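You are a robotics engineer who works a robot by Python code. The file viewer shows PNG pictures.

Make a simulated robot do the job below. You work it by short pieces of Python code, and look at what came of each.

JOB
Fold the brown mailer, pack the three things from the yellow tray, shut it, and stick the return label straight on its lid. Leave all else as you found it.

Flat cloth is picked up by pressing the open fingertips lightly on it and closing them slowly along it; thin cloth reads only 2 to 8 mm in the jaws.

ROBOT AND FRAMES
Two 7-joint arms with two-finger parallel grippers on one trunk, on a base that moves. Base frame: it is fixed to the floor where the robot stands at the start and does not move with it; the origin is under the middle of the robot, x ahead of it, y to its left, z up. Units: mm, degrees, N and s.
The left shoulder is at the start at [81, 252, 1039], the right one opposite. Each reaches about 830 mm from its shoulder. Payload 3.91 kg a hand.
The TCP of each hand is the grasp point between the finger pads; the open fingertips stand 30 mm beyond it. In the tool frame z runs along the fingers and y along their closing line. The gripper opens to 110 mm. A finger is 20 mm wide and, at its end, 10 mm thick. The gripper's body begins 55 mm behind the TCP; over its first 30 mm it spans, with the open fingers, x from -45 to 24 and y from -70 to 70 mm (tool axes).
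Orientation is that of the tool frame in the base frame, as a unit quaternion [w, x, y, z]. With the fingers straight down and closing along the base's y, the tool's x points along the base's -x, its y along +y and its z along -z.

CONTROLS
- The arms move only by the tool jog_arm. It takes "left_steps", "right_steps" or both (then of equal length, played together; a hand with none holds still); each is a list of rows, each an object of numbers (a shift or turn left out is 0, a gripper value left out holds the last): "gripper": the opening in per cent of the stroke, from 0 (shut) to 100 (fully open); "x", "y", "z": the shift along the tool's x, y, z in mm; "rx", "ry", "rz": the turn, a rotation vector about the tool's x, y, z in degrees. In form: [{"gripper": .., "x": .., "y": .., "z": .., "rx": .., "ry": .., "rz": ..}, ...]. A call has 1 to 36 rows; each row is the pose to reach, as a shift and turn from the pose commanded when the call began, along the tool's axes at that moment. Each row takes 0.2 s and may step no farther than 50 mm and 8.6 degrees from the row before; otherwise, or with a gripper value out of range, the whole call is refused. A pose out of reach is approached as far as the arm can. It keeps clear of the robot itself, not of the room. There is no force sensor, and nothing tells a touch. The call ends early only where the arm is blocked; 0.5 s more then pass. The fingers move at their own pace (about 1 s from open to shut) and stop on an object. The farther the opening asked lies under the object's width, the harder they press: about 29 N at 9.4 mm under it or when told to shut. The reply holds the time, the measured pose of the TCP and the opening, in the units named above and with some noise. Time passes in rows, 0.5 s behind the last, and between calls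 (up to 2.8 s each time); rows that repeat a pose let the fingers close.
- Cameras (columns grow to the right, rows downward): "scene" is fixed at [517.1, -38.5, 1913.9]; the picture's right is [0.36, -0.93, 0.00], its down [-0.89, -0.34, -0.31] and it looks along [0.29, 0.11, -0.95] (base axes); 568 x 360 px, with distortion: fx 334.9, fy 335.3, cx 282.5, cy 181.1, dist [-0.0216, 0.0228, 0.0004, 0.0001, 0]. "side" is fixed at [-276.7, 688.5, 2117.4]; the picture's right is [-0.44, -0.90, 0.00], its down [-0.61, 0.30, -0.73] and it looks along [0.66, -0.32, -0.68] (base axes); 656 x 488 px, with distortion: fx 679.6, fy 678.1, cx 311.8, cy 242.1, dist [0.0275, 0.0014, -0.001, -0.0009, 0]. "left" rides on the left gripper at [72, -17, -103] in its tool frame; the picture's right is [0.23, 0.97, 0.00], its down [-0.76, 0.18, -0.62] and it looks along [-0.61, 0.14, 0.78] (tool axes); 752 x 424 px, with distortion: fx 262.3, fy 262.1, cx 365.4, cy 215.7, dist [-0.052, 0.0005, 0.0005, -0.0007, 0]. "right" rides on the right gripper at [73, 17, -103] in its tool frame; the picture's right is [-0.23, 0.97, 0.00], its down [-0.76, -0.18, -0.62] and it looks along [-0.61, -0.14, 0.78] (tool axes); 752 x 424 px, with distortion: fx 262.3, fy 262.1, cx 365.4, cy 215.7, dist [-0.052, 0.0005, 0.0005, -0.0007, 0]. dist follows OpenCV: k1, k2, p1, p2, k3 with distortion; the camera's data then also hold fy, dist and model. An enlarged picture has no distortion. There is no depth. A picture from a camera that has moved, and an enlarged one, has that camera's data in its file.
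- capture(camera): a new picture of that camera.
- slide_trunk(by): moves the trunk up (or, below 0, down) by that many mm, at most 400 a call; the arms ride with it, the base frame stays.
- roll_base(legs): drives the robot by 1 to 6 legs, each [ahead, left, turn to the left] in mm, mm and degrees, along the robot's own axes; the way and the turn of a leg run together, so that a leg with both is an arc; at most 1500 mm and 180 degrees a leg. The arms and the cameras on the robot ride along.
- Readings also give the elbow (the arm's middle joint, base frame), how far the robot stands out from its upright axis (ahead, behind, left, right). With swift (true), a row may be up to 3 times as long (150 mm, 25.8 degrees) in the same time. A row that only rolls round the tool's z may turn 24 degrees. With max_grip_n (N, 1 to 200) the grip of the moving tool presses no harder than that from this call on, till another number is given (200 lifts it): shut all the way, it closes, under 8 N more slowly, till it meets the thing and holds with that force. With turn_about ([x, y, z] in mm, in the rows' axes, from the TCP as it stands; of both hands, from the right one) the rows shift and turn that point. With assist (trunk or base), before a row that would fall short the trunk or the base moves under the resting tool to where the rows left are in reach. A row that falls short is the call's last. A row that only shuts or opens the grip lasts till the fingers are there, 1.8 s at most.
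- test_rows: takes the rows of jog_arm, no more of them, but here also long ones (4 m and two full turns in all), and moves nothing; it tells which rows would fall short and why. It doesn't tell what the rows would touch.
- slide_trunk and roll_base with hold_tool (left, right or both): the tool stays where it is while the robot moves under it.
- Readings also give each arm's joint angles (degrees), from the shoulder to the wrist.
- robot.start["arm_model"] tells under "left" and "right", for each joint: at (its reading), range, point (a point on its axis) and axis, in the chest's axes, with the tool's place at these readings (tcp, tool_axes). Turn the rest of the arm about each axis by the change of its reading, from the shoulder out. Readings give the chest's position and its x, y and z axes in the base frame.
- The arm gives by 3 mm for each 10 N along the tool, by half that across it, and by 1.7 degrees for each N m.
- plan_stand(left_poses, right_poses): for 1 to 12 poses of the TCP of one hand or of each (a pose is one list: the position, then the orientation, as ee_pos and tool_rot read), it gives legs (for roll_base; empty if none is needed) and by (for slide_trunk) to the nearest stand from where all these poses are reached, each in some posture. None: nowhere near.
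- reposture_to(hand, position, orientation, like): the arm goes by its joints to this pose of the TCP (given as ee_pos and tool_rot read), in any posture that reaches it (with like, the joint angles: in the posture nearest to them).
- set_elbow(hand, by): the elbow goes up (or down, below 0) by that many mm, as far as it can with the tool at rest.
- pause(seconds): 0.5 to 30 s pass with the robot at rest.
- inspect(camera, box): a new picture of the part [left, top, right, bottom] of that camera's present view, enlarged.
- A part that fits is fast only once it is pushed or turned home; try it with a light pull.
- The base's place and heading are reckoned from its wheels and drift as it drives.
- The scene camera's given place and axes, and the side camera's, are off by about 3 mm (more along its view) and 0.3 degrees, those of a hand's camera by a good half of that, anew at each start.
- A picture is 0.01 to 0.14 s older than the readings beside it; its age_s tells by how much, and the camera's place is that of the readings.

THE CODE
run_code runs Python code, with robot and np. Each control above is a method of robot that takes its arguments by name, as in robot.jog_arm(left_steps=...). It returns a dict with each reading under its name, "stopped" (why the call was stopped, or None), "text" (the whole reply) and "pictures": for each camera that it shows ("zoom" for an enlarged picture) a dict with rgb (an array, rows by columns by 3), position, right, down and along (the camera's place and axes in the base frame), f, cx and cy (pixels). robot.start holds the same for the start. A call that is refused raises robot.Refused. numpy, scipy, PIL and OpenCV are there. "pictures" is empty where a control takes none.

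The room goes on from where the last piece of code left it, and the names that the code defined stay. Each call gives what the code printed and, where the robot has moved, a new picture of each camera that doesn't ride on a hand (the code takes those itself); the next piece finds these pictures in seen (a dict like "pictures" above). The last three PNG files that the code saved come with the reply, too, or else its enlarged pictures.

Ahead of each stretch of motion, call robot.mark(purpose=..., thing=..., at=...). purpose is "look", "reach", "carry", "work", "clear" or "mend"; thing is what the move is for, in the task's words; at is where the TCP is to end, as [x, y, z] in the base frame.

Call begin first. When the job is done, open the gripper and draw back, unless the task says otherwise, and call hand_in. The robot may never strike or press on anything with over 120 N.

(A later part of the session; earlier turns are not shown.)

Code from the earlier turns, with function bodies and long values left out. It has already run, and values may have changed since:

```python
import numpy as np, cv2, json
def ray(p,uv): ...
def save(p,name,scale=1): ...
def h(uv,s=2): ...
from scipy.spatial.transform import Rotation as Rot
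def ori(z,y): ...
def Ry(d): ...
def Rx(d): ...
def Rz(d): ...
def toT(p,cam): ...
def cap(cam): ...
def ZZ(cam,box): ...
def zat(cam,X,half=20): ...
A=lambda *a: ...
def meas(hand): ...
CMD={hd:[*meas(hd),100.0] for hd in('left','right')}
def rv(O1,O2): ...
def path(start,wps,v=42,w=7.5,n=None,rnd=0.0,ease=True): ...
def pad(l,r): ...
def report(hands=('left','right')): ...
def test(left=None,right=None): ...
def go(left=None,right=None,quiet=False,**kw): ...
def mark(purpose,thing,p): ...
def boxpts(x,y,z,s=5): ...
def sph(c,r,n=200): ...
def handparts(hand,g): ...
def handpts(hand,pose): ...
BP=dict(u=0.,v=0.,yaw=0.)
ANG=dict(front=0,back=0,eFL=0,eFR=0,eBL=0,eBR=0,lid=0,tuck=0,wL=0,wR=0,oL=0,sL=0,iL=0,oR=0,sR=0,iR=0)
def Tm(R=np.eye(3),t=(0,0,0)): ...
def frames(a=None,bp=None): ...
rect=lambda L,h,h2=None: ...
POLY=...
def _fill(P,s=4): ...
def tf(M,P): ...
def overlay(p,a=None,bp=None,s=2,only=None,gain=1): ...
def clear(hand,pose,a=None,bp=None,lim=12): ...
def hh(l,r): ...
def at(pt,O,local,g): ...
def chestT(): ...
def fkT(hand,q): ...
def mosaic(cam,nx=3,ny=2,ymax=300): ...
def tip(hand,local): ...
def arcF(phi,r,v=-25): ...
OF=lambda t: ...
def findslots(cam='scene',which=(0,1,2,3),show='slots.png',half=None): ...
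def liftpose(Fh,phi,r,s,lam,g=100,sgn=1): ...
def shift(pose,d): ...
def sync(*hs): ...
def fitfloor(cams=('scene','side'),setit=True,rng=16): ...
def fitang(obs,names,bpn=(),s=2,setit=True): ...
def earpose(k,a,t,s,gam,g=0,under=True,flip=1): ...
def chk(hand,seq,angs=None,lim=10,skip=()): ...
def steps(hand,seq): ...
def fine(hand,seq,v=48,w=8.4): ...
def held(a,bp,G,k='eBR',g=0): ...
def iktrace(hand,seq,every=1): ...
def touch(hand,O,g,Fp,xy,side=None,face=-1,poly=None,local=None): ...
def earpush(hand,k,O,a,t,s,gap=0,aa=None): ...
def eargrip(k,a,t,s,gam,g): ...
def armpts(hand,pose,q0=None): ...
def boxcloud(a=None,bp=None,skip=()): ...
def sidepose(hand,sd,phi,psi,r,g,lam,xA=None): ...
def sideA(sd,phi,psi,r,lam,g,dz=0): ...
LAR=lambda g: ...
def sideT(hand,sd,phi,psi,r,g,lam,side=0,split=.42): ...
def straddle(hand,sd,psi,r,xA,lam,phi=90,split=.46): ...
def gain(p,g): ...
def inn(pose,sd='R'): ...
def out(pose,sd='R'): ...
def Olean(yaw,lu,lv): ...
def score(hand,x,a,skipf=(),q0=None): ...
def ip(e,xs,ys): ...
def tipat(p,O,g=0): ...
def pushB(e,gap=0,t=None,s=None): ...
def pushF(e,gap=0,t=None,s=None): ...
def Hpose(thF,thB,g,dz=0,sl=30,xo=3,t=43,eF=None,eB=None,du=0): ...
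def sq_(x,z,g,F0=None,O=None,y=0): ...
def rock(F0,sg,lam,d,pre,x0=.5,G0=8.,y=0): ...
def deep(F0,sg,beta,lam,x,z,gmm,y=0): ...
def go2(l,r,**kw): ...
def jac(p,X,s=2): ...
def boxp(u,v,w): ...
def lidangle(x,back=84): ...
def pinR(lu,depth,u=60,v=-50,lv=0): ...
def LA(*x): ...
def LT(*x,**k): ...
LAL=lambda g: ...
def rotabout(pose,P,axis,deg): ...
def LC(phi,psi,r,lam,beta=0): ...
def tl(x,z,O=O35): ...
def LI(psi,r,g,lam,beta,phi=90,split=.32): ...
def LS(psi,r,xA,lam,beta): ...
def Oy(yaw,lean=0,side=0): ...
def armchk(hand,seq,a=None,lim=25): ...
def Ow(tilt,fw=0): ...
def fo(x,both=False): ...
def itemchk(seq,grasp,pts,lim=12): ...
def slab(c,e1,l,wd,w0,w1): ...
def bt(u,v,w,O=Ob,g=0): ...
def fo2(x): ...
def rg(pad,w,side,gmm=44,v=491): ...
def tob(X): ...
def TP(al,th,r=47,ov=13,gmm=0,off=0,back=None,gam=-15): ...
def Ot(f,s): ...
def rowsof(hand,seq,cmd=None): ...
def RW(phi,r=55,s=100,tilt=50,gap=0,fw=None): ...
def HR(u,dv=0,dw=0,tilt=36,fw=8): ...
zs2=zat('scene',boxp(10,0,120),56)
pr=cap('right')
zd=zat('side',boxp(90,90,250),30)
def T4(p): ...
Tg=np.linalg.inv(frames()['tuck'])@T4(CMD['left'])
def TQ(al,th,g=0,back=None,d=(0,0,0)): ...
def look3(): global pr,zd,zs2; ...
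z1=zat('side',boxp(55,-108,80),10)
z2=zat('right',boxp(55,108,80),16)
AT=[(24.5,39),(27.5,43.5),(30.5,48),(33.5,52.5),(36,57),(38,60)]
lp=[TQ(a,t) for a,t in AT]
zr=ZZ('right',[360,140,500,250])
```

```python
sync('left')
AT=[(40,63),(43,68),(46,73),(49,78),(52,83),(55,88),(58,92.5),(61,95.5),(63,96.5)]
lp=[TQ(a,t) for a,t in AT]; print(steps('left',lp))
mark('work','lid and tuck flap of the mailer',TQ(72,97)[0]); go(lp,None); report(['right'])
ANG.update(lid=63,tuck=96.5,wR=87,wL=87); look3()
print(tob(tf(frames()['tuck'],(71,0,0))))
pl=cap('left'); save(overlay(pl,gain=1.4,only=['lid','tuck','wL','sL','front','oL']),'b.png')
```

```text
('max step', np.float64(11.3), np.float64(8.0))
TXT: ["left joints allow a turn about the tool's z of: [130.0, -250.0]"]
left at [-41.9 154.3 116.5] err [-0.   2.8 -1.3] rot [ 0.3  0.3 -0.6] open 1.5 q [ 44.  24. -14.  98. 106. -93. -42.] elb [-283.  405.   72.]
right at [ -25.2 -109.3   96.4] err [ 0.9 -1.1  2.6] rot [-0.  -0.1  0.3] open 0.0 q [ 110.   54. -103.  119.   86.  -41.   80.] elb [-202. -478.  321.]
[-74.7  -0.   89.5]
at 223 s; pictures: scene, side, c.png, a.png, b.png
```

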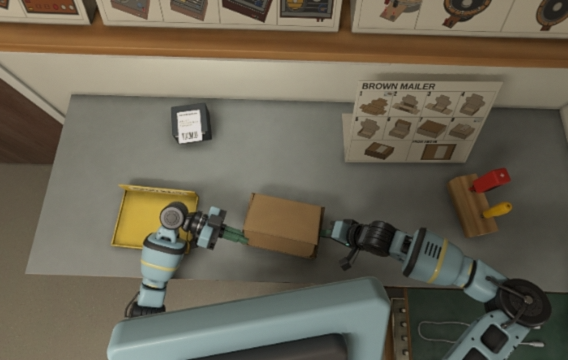

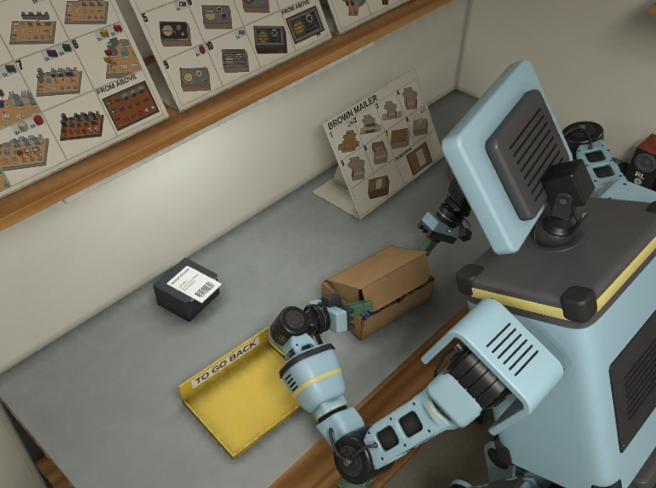

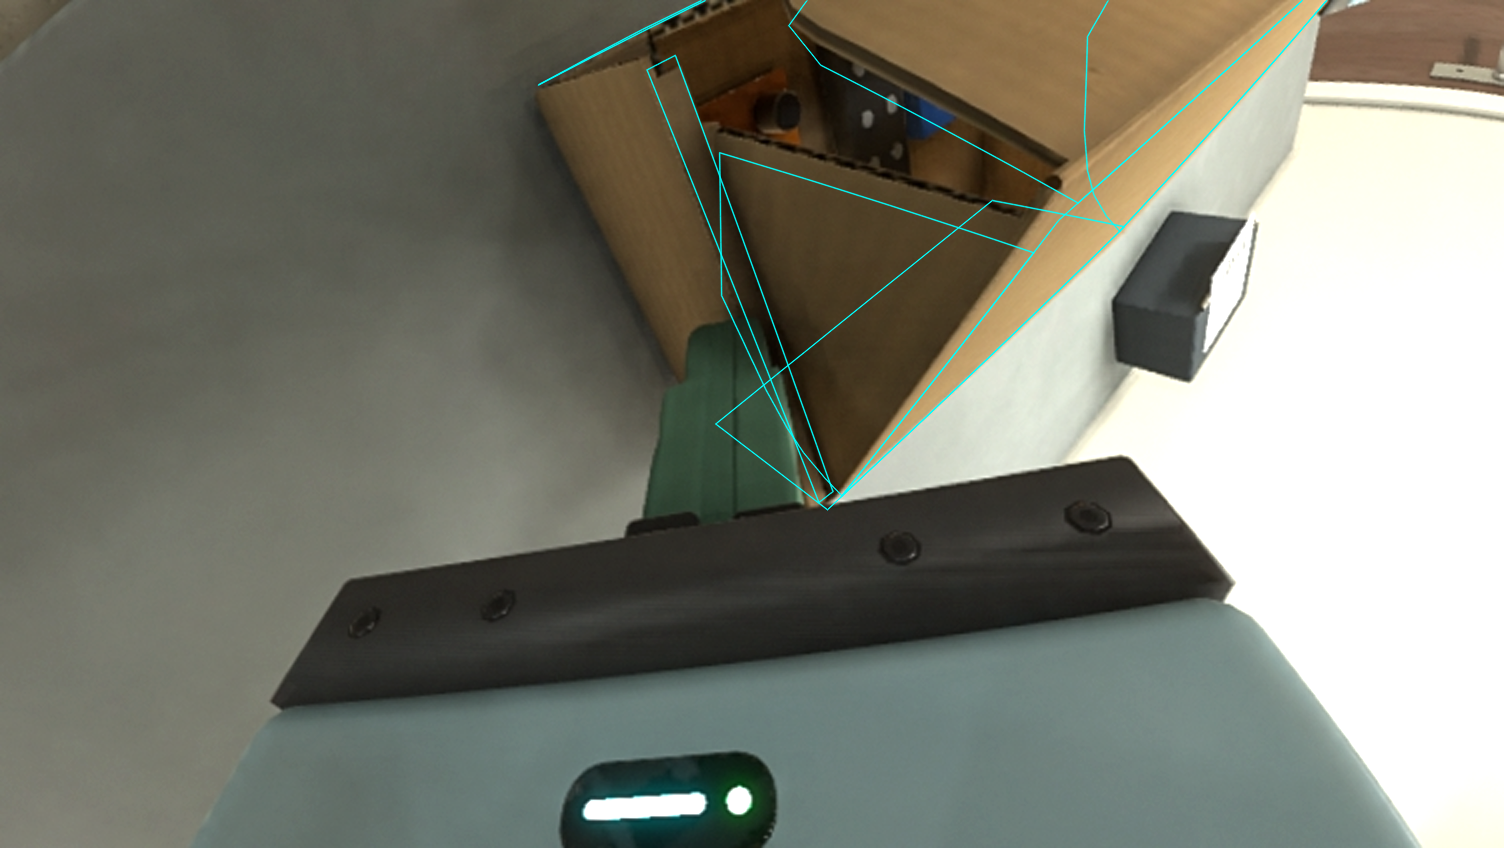

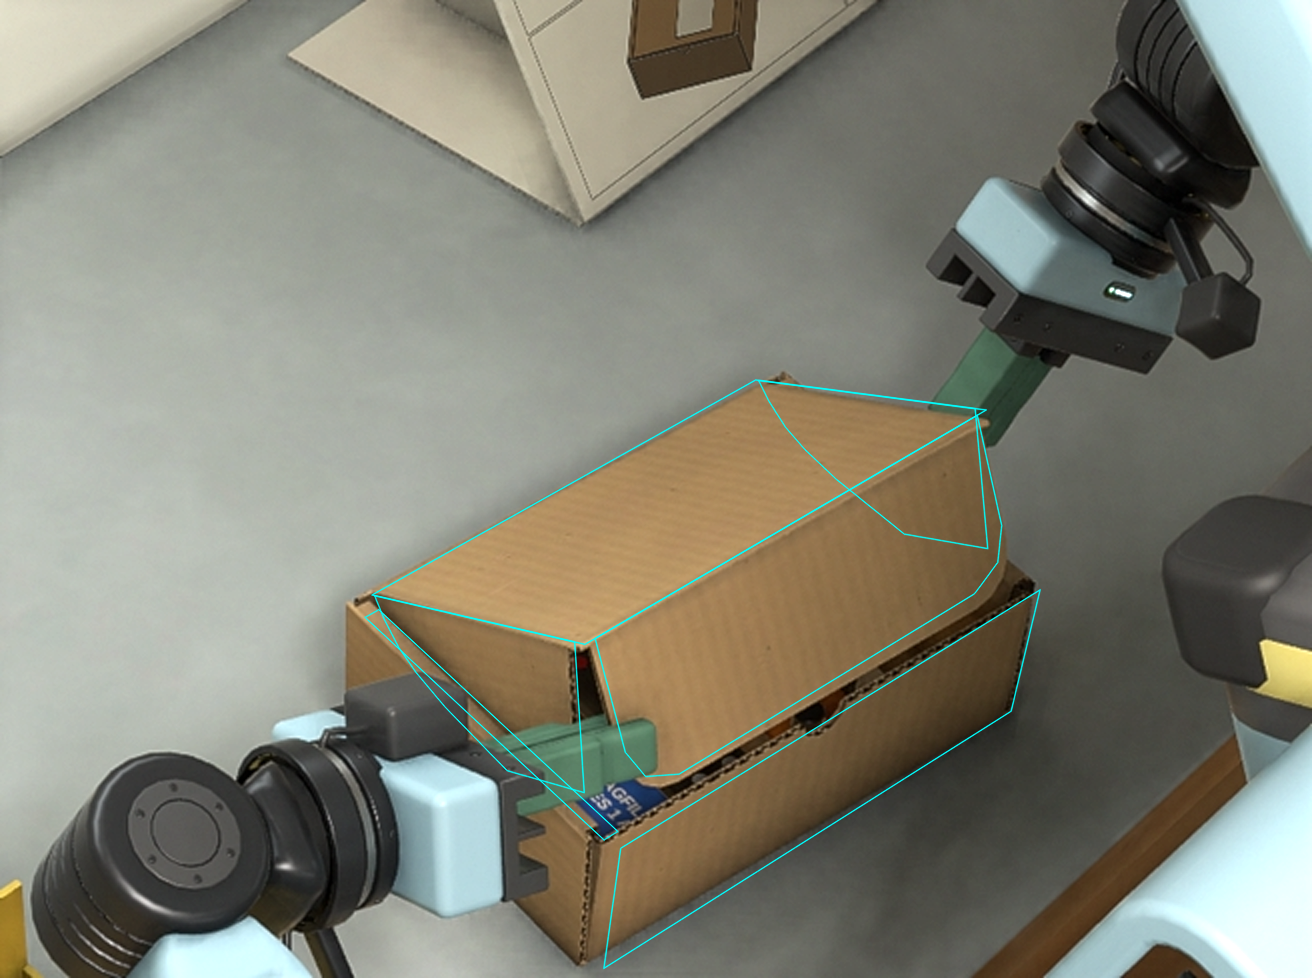

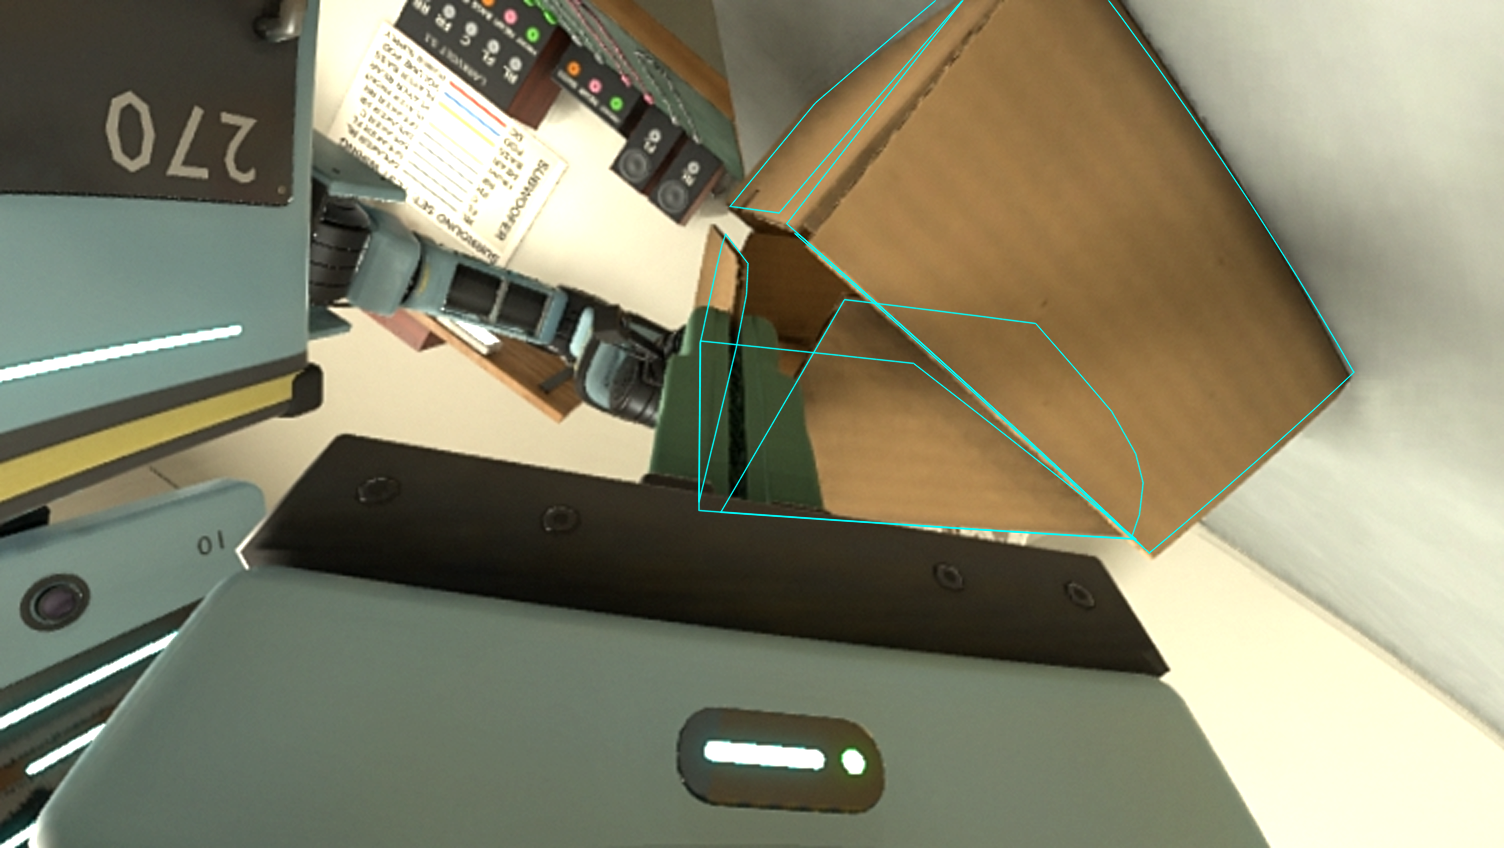

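```python
zl=ZZ('left',[310,80,470,170]); save(gain(zl,1.8),'a.png',2)
zs2=zat('scene',boxp(0,0,100),38); save(gain(zs2,1.6),'b.png',2)
zd=zat('side',boxp(-30,20,90),52); save(gain(zd,1.4),'c.png',2)
```

```text
at 223 s; pictures: a.png, b.png, c.png
```

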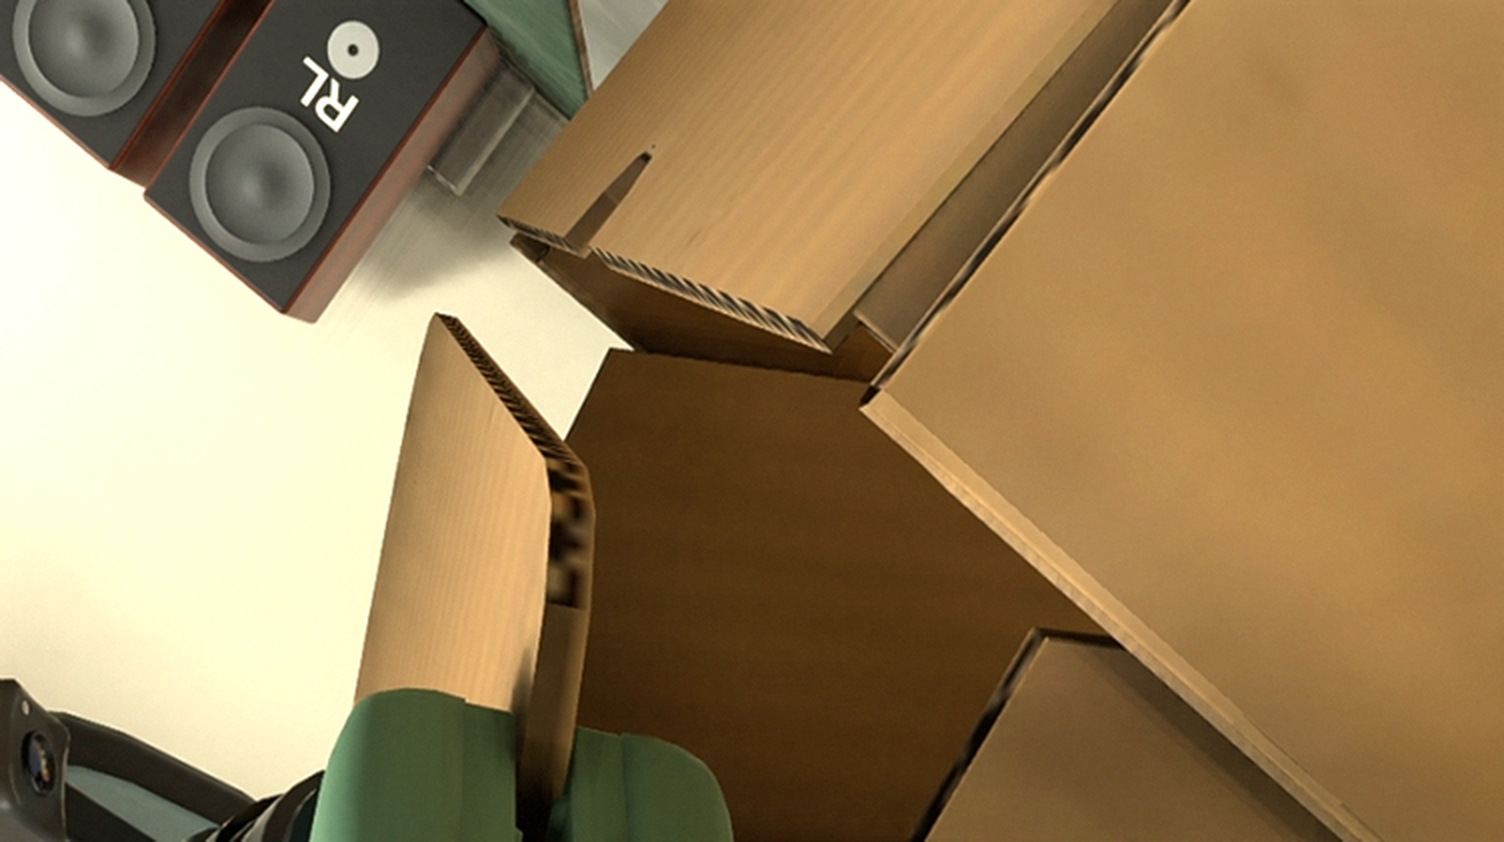

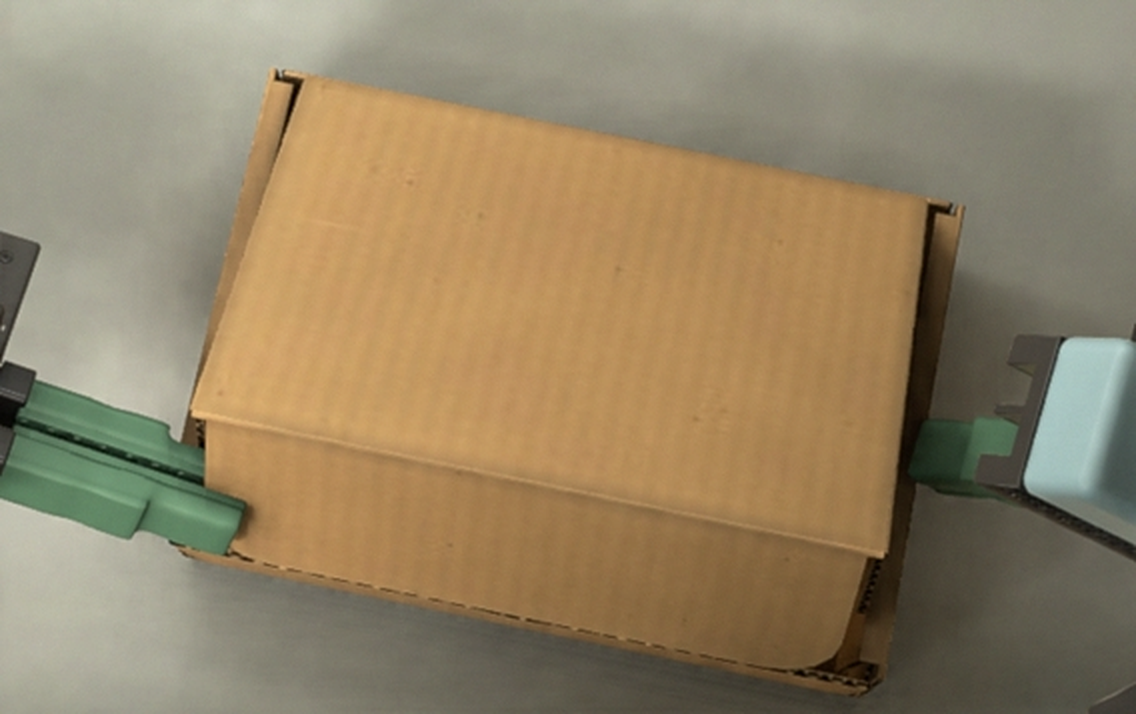

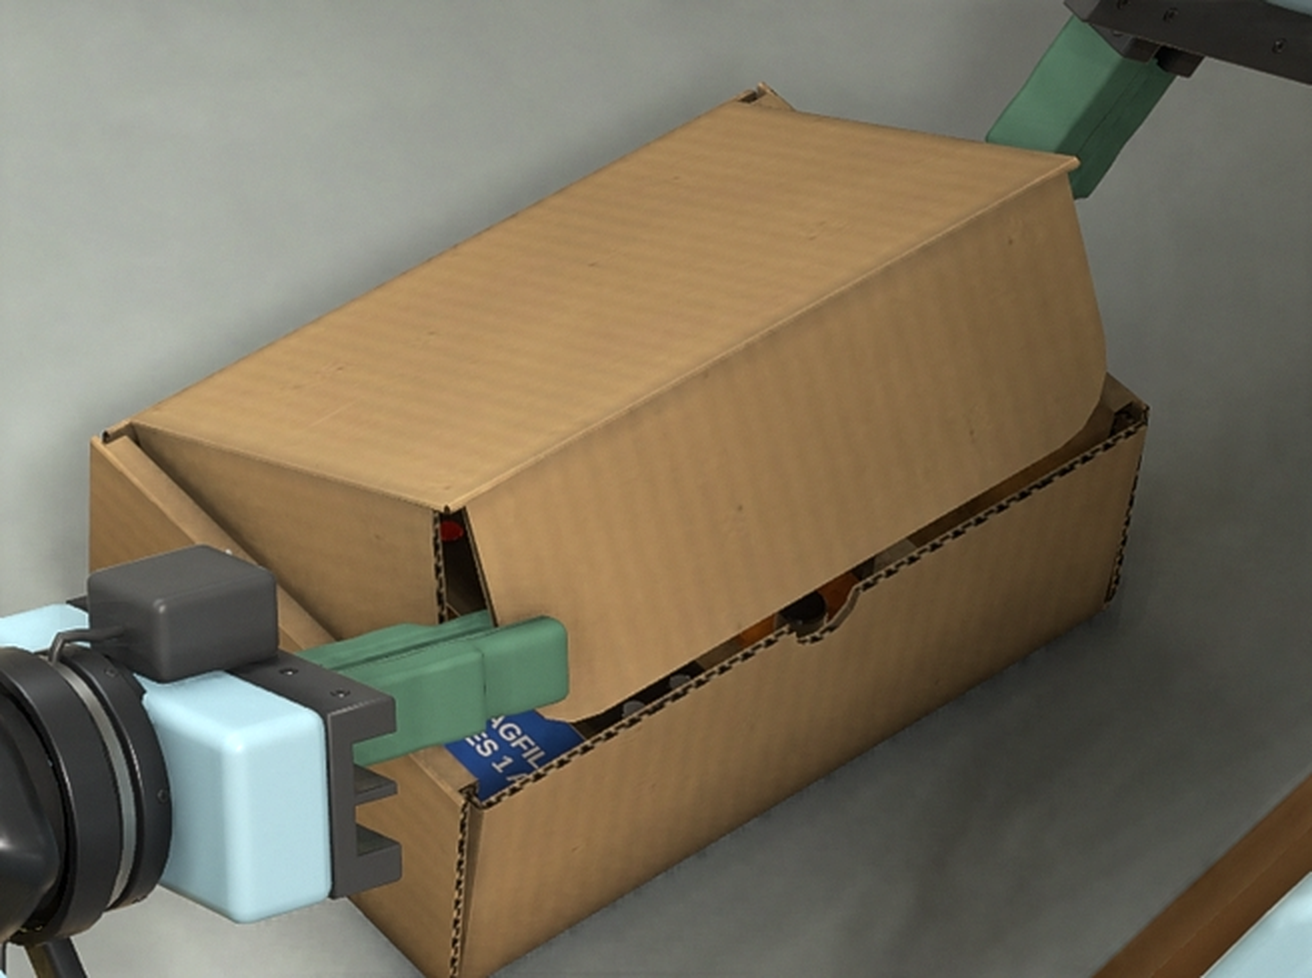

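```python
pr=cap('right')
obs=[(zl,(446,315),'tuck',(71,-79)),(zl,(563,460),'tuck',(71,79)),(zl,(828,346),'front',(76.7,-112.7)),(zl,(500,219),'front',(76.7,112.7)),(zl,(1040,633),'wL',(67.5,-119)),(zl,(610,350),'wR',(67.5,119)),
(zs2,(193,412),'lid',(149.7,105)),(zs2,(887,553),'lid',(149.7,-105)),(zs2,(283,73),'back',(76.7,112.7)),(zs2,(950,204),'back',(76.7,-112.7)),(zs2,(870,686),'front',(76.7,112.7)),
(zd,(447,508),'lid',(149.7,105)),(zd,(1077,160),'lid',(149.7,-105)),(zd,(476,803),'front',(76.7,-112.7)),(zd,(1144,411),'front',(76.7,112.7)),(zd,(111,432),'back',(76.7,112.7)),(zd,(755,92),'back',(76.7,-112.7)),(zd,(1110,598),'front',(0,112.7)),
(pl,(1355,377),'floor',(76.7,116.8)),(pl,(1152,556),'floor',(76.7,116.8,78.5)),(pr,(537,90),'floor',(-76.7,-116.8)),(pr,(720,129),'wR',(67.5,119)),(pr,(1058,183),'lid',(149.7,-105))]
ANG.update(back=89,lid=60); fitang(obs,['front','back','lid','tuck','wL','wR'],['u','v','yaw'])
RBX=Rz(BP['yaw']); YB=BP['yaw']; F=frames()
print('tuck tip',tob(tf(F['tuck'],(71,0,0))).round(1),'front top',tob(tf(F['front'],(76.7,0,0))).round(1),'hinge',tob(tf(F['lid'],(0,0,0))).round(1))
print('grip',tf(np.linalg.inv(F['tuck']),tip('left',[0,0,30])).round(1), Rot.from_matrix((F['tuck']@Tg)[:3,:3].T@meas('left')[1]).as_rotvec(degrees=True).round(1))
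save(overlay(zl,gain=1.7,only=['lid','tuck','wL','wR','sL','front']),'a.png')
# direct, from the left camera alone: both edges are lines along the box's v
for nm,uv,v in(('tuck tip outer near',(546,458),79),('tuck tip outer far',(437,313),-79),('front inner near',(831,353),112.7),('front outer near',(826,338),112.7),('front far',(497,217),-112.7),('wing tip',(1040,633),107)):
    d=RBX.T@ray(zl,h(uv))[0]; o=tob(zl['position']); print(nm,(o+d*(v-o[1])/d[1]).round(1))
```

```text
{'front': 87.5, 'back': 89.0, 'lid': 59.8, 'tuck': 93.6, 'wL': 91.3, 'wR': 87.4, 'u': 4.6, 'v': 25.2, 'yaw': -9.6} res mm [ 0.3  0.5 -0.5  0.4  0.6 -0.3  2.9  1.4 -0.   0.1  2.2  1.2 -0.1 -0.2  0.   0.1  1.1 -0.   0.9  0.1  0.4 -0.5  1.1 -0.2  1.6 -0.6  3.   0.2  1.1
  2.5 -0.5  0.3  0.1 -0.5 -1.3  2.8  1.   1.6  0.1  1.8 -1.5 -1.  -0.8 -0.7  0.4 -1.1]
tuck tip [-82.9  -0.   90. ] front top [-80.   -0.   75.4] hinge [78.  -0.  75.4]
grip [47.7 90.5  2.2] [-1.6 -0.3  1.4]
tuck tip outer near [-83.7  79.   90. ]
tuck tip outer far [-84.5 -79.   90.3]
front inner near [-80.  112.7  76.1]
front outer near [-80.6 112.7  75.7]
front far [ -83.3 -112.7   76.2]
wing tip [-59.9 107.   79.4]
at 223 s; pictures: a.png
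```

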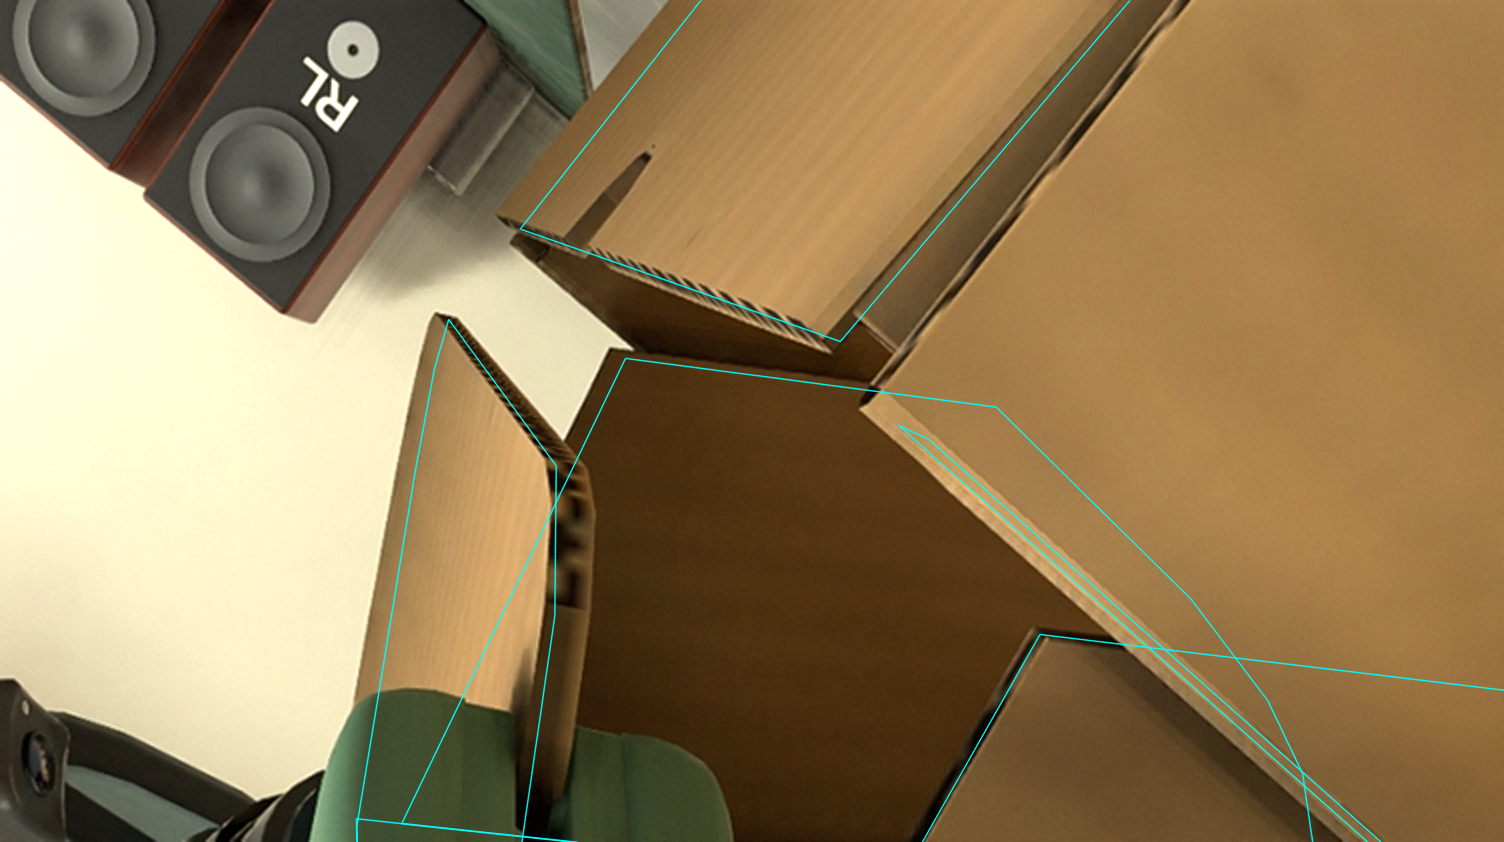

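```python
sync('left'); F=frames()
Tg=np.linalg.inv(F['tuck'])@T4(CMD['left']); a0,t0=ANG['lid'],ANG['tuck']
lp=[TQ(a0+.3,t0+3),TQ(a0+.6,t0+6),TQ(a0+.8,t0+8.5)]
rp=[shift(CMD['right'],A(0,.5,-1.5))]
mark('work','tuck flap of the mailer',lp[-1][0]); go(lp,rp)
ANG.update(lid=a0+.8,tuck=t0+8.5)
zl=ZZ('left',[310,80,470,170]); save(overlay(zl,gain=1.7,only=['lid','tuck','wL','wR','sL','front']),'a.png')
zs2=zat('scene',boxp(0,0,100),38); save(overlay(zs2,gain=1.5,only=['lid','tuck','sR','sL','front']),'b.png')
```

```text
TXT: ["left joints allow a turn about the tool's z of: [120.0, -260.0]", "right joints allow a turn about the tool's z of: [90.0, -250.0]"]
left at [-37.1 153.  111.2] err [-0.2 -0.5 -1.2] rot [-0.2 -0.1 -0.2] open 1.5 q [ 43.  23. -13.  98. 104. -92. -51.] elb [-280.  403.   66.]
right at [ -25.8 -108.6   96.1] err [ 0.4 -0.9  3.8] rot [-0.1 -0.1  0.3] open 0.0 q [ 110.   54. -103.  119.   86.  -41.   80.] elb [-203. -476.  326.]
at 224 s; pictures: scene, side, a.png, b.png
```

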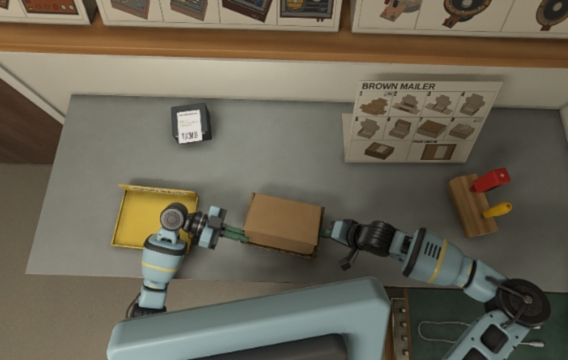

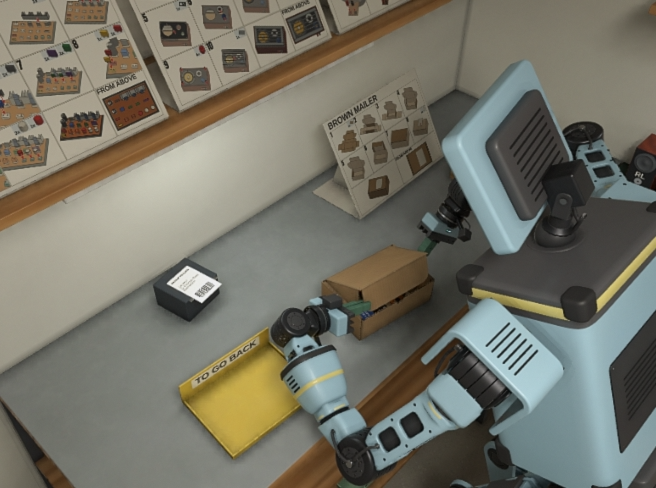

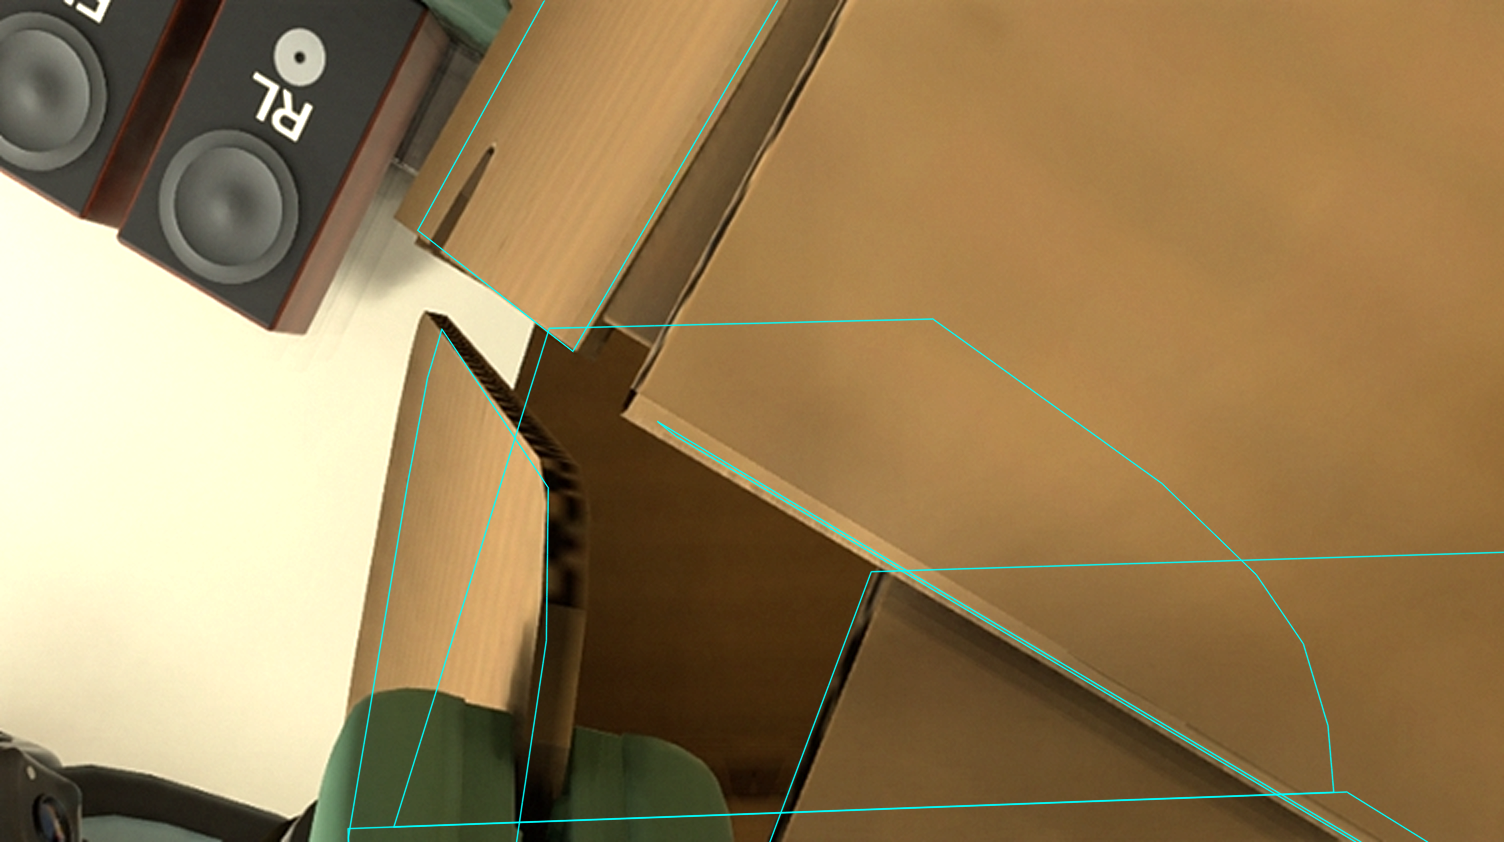

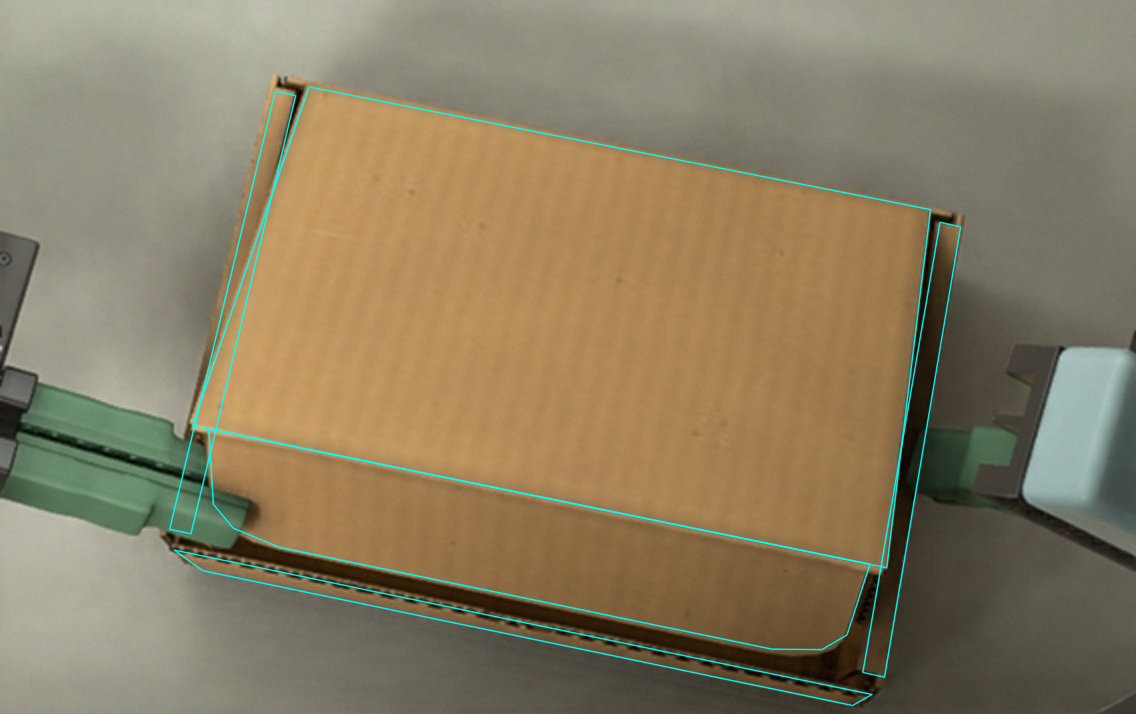

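```python
for nm,uv,v in(('tuck tip outer near',(540,456),79),('tuck tip outer far',(426,311),-79),('front near',(570,349),112.7),('front far',(395,217),-112.7)):
    d=RBX.T@ray(zl,h(uv))[0]; o=tob(zl['position']); print(nm,(o+d*(v-o[1])/d[1]).round(1))
sync('left'); a0,t0=ANG['lid']+.4,ANG['tuck']-.5
Tg=np.linalg.inv(frames({'lid':a0,'tuck':t0})['tuck'])@T4(CMD['left'])
for da in(0,3,6,6.8,7.5):
    x=TQ(a0+da,t0); a={'lid':a0+da,'tuck':t0}
    print(da,tob(tf(frames(a)['tuck'],(71,0,0))).round(1),{k:v for k,v in clear('left',(x[0],x[1],2),a,lim=25).items() if k[5:] not in('tuck','wL','eFL')})
```

```text
tuck tip outer near [-74.8  79.   82.3]
tuck tip outer far [-76.1 -79.   82.8]
front near [-80.1 112.7  75.4]
front far [ -83.4 -112.7   75.4]
0 [-74.    0.   82.8] {'fing:front': 22.2, 'fing:oL': 20.4, 'fing:sL': 18.7, 'fing:iL': 18.7}
3 [-74.2  -0.   74.8] {'fing:front': 14.3, 'fing:oL': 13.6, 'fing:sL': 12.0, 'fing:iL': 12.0}
6 [-74.    0.   66.9] {'fing:front': 6.2, 'fing:oL': 6.8, 'fing:sL': 5.1, 'fing:iL': 5.1, 'body:table': 24.7}
6.8 [-73.9  -0.   64.8] {'fing:front': 4.0, 'fing:oL': 5.1, 'fing:sL': 3.3, 'fing:iL': 3.3, 'body:table': 22.2}
7.5 [-73.7  -0.   62.9] {'fing:front': 2.2, 'fing:oL': 3.6, 'fing:sL': 2.0, 'fing:iL': 2.0, 'body:table': 20.1}
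at 224 s; pictures: none, as the robot has not moved
```

```python
lp=[TQ(a0+da,t0) for da in(2,4.5,6.5)]
mark('work','tuck flap of the mailer',lp[-1][0]); go(lp,None); report(['right'])
ANG.update(lid=a0+6.5,tuck=t0)
zl=ZZ('left',[290,80,490,192]); save(overlay(zl,gain=1.7,only=['lid','tuck','wL','sL','front']),'a.png')
zs2=zat('scene',boxp(0,0,100),38); save(overlay(zs2,gain=1.5,only=['lid','sR','sL','front']),'b.png')
zd=zat('side',boxp(-30,20,90),52); save(gain(zd,1.4),'c.png',2)
```

```text
TXT: ["left joints allow a turn about the tool's z of: [110.0, -240.0]"]
left at [-39.9 154.4  94.4] err [ 0.3  0.8 -0.7] rot [0.4 0.  0.1] open 2.1 q [ 41.  23. -12.  98. 102. -91. -59.] elb [-292.  404.   61.]
right at [ -25.8 -108.9   96.1] err [ 0.3 -1.2  3.8] rot [-0.1 -0.2  0.4] open 0.0 q [ 109.   54. -103.  119.   86.  -41.   80.] elb [-203. -475.  325.]
at 225 s; pictures: scene, side, a.png, b.png, c.png
```

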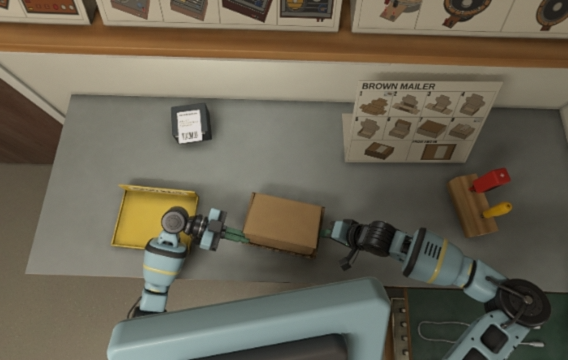

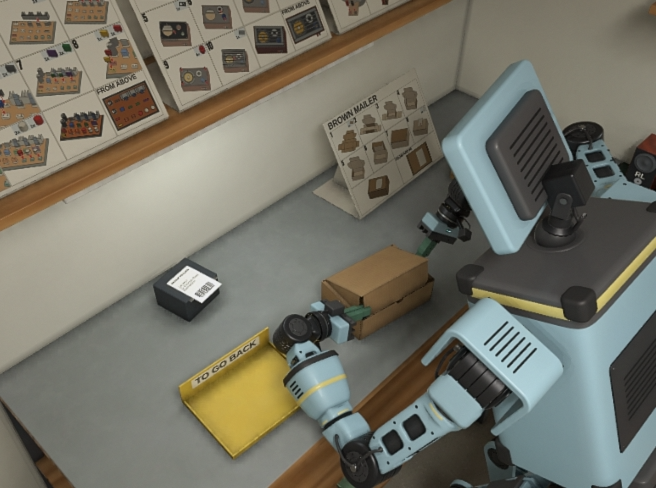

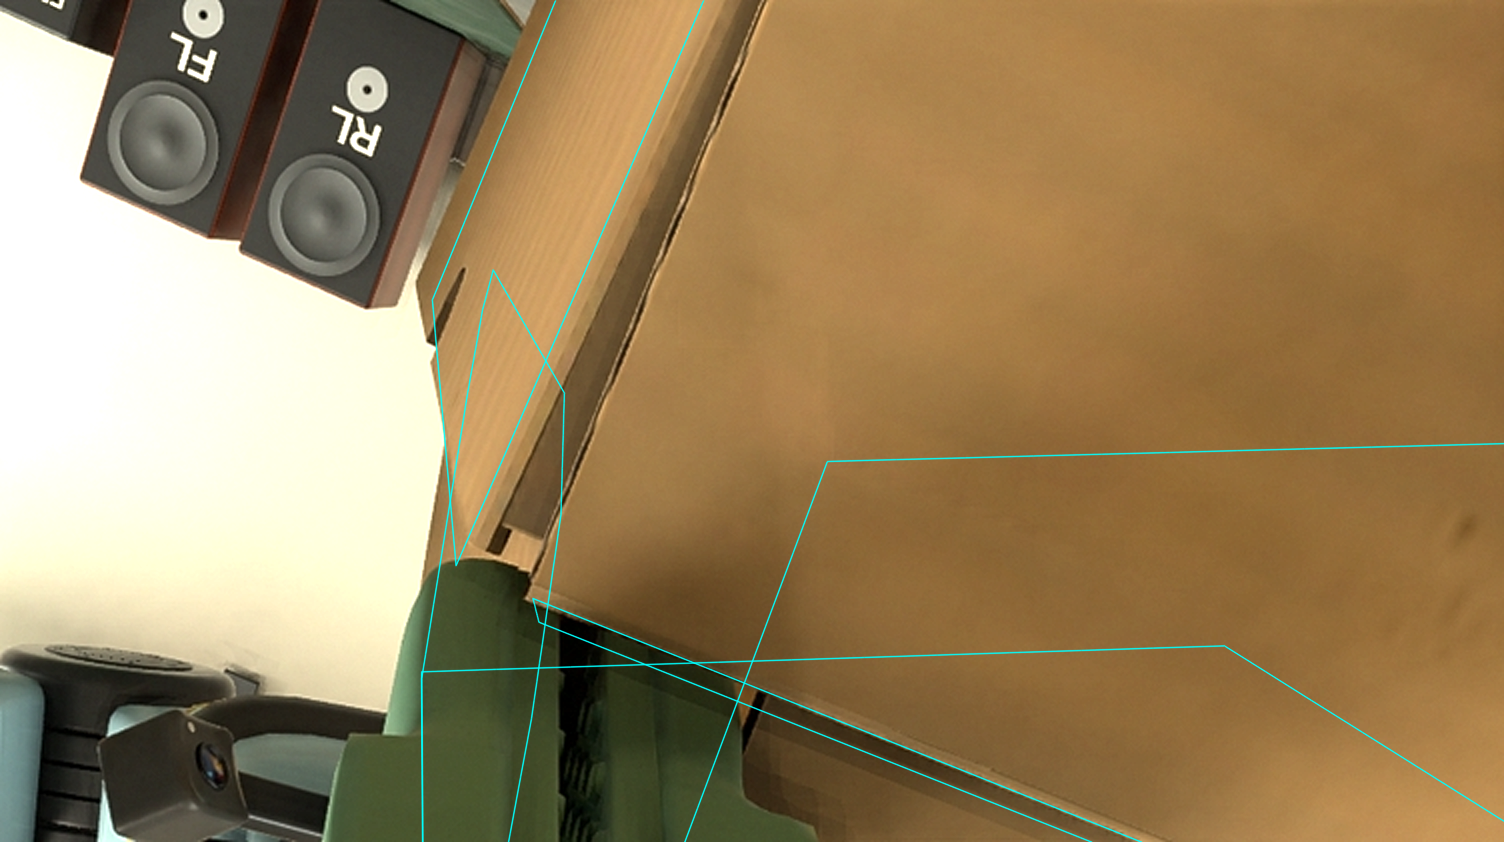

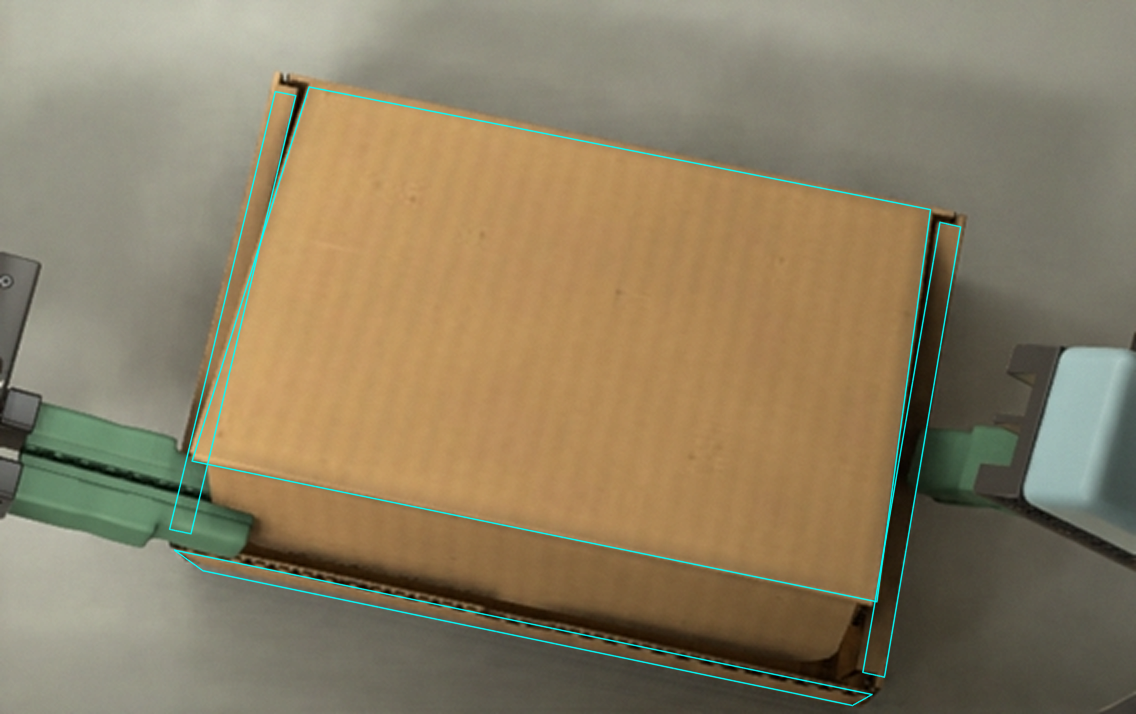

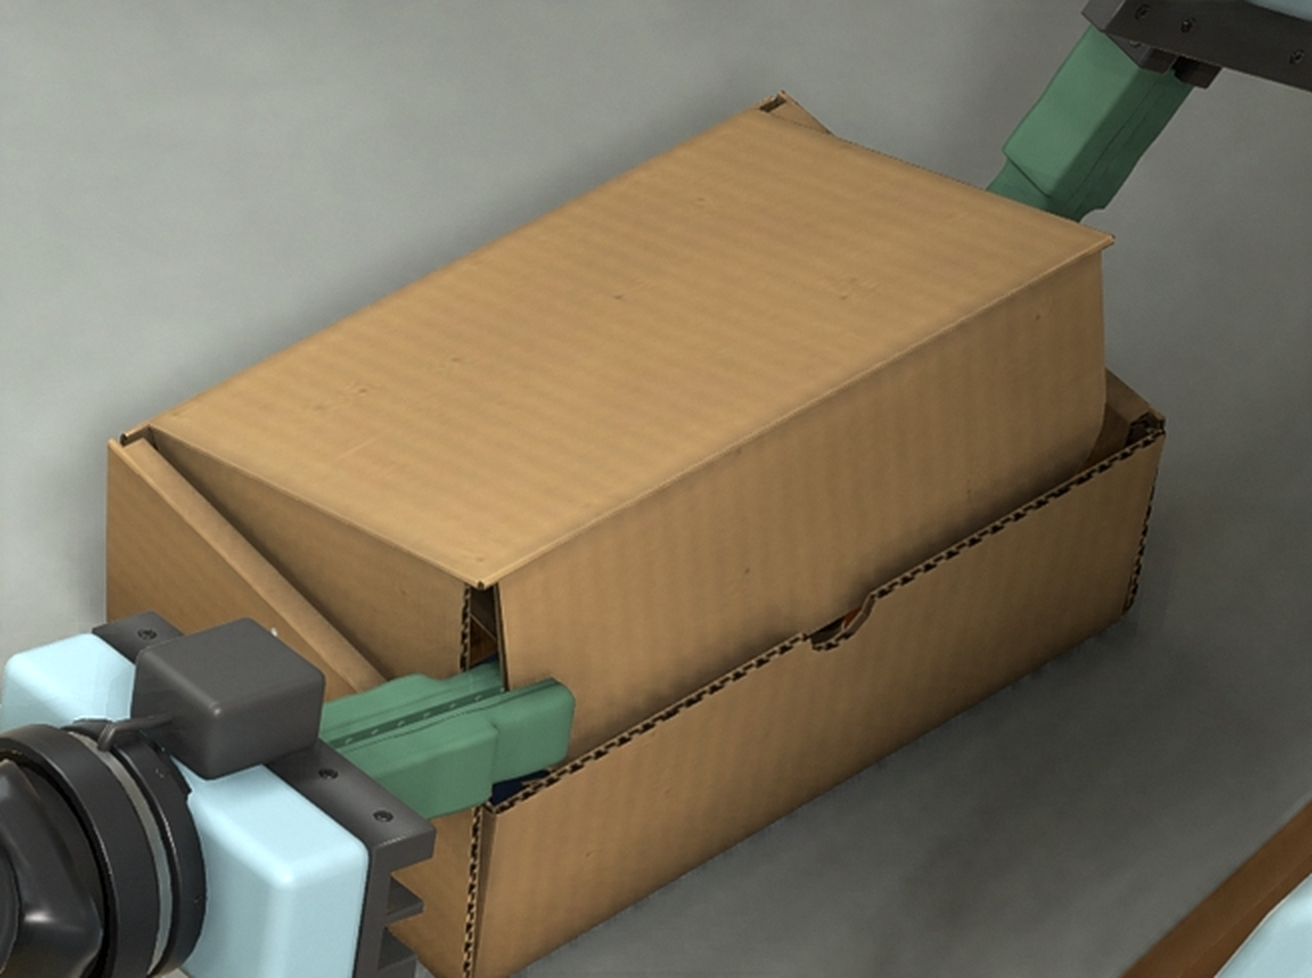

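```python
def RL(al,gap=0,s=122,v=-45,tilt=26,back=None):
    a={'lid':al}
    if back is not None: a['back']=back
    Fl=frames(a)['lid']; O=RBX@Rz(-8)@Rx(tilt)@ori([0,0,-1],[0,1,0])
    return shift(touch('right',O,0,Fl,(s,v),poly=POLY['lid']),-gap*Fl[:3,2])
al=ANG['lid']; c=CMD['right']
e=RL(al,1.0)
rp=path(c,[shift(c,RBX@A(0,-8,16)),tipat(boxp(-25,-128,146),RL(al,tilt=32)[1]),RL(al,18,v=-62),e],rnd=.4,v=26)
print(len(rp),steps('right',rp)); chk('right',rp,lim=8); test(None,rp+[RL(80),RL(92)])
```

```text
9 ('max step', np.float64(23.3), np.float64(2.0))
   0 {'fing:oR': 5.9, 'fing:sR': 5.9}
   8 {'fing:lid': 2.8}
test: every row is in reach
at 225 s; pictures: scene, side
```

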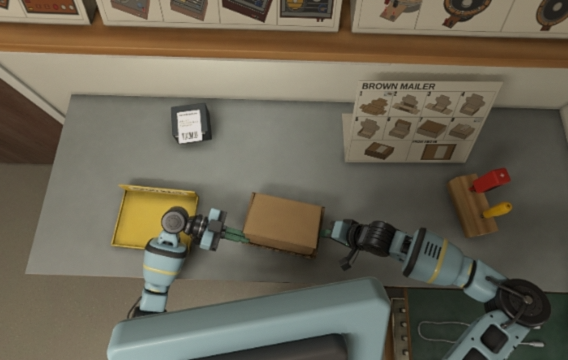

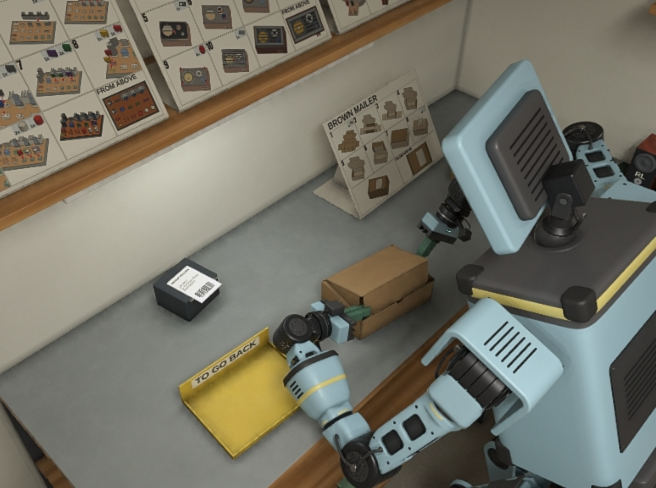

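```python
mark('reach','lid of the mailer',e[0]); go(None,rp); report(['left'])
print(tf(np.linalg.inv(frames()['lid']),tip('right',[0,0,30])))
pr=cap('right'); save(overlay(pr,gain=1.2,only=['lid','tuck','wR','sR','front']),'a.png')
zs2=zat('scene',boxp(0,0,100),38); save(overlay(zs2,gain=1.5,only=['lid','sR','sL','front']),'b.png')
zd=zat('side',boxp(-30,20,90),52); save(gain(zd,1.4),'c.png',2)
```

```text
TXT: ["right joints allow a turn about the tool's z of: [70.0, -270.0]"]
right at [-35.8 -30.  162.7] err [ 0.2 -3.2  1.9] rot [ 0.1 -0.   0.2] open 0.0 q [ 120.   37. -100.  119.   87.  -56.  100.] elb [-141. -406.  374.]
left at [-37.8 152.7  95. ] err [ 2.5 -0.8 -0.1] rot [ 0.4 -0.  -0. ] open 2.0 q [ 41.  23. -12.  98. 102. -91. -59.] elb [-293.  399.   62.]
[122.  -48.1 -12.8]
at 228 s; pictures: scene, side, a.png, b.png, c.png
```

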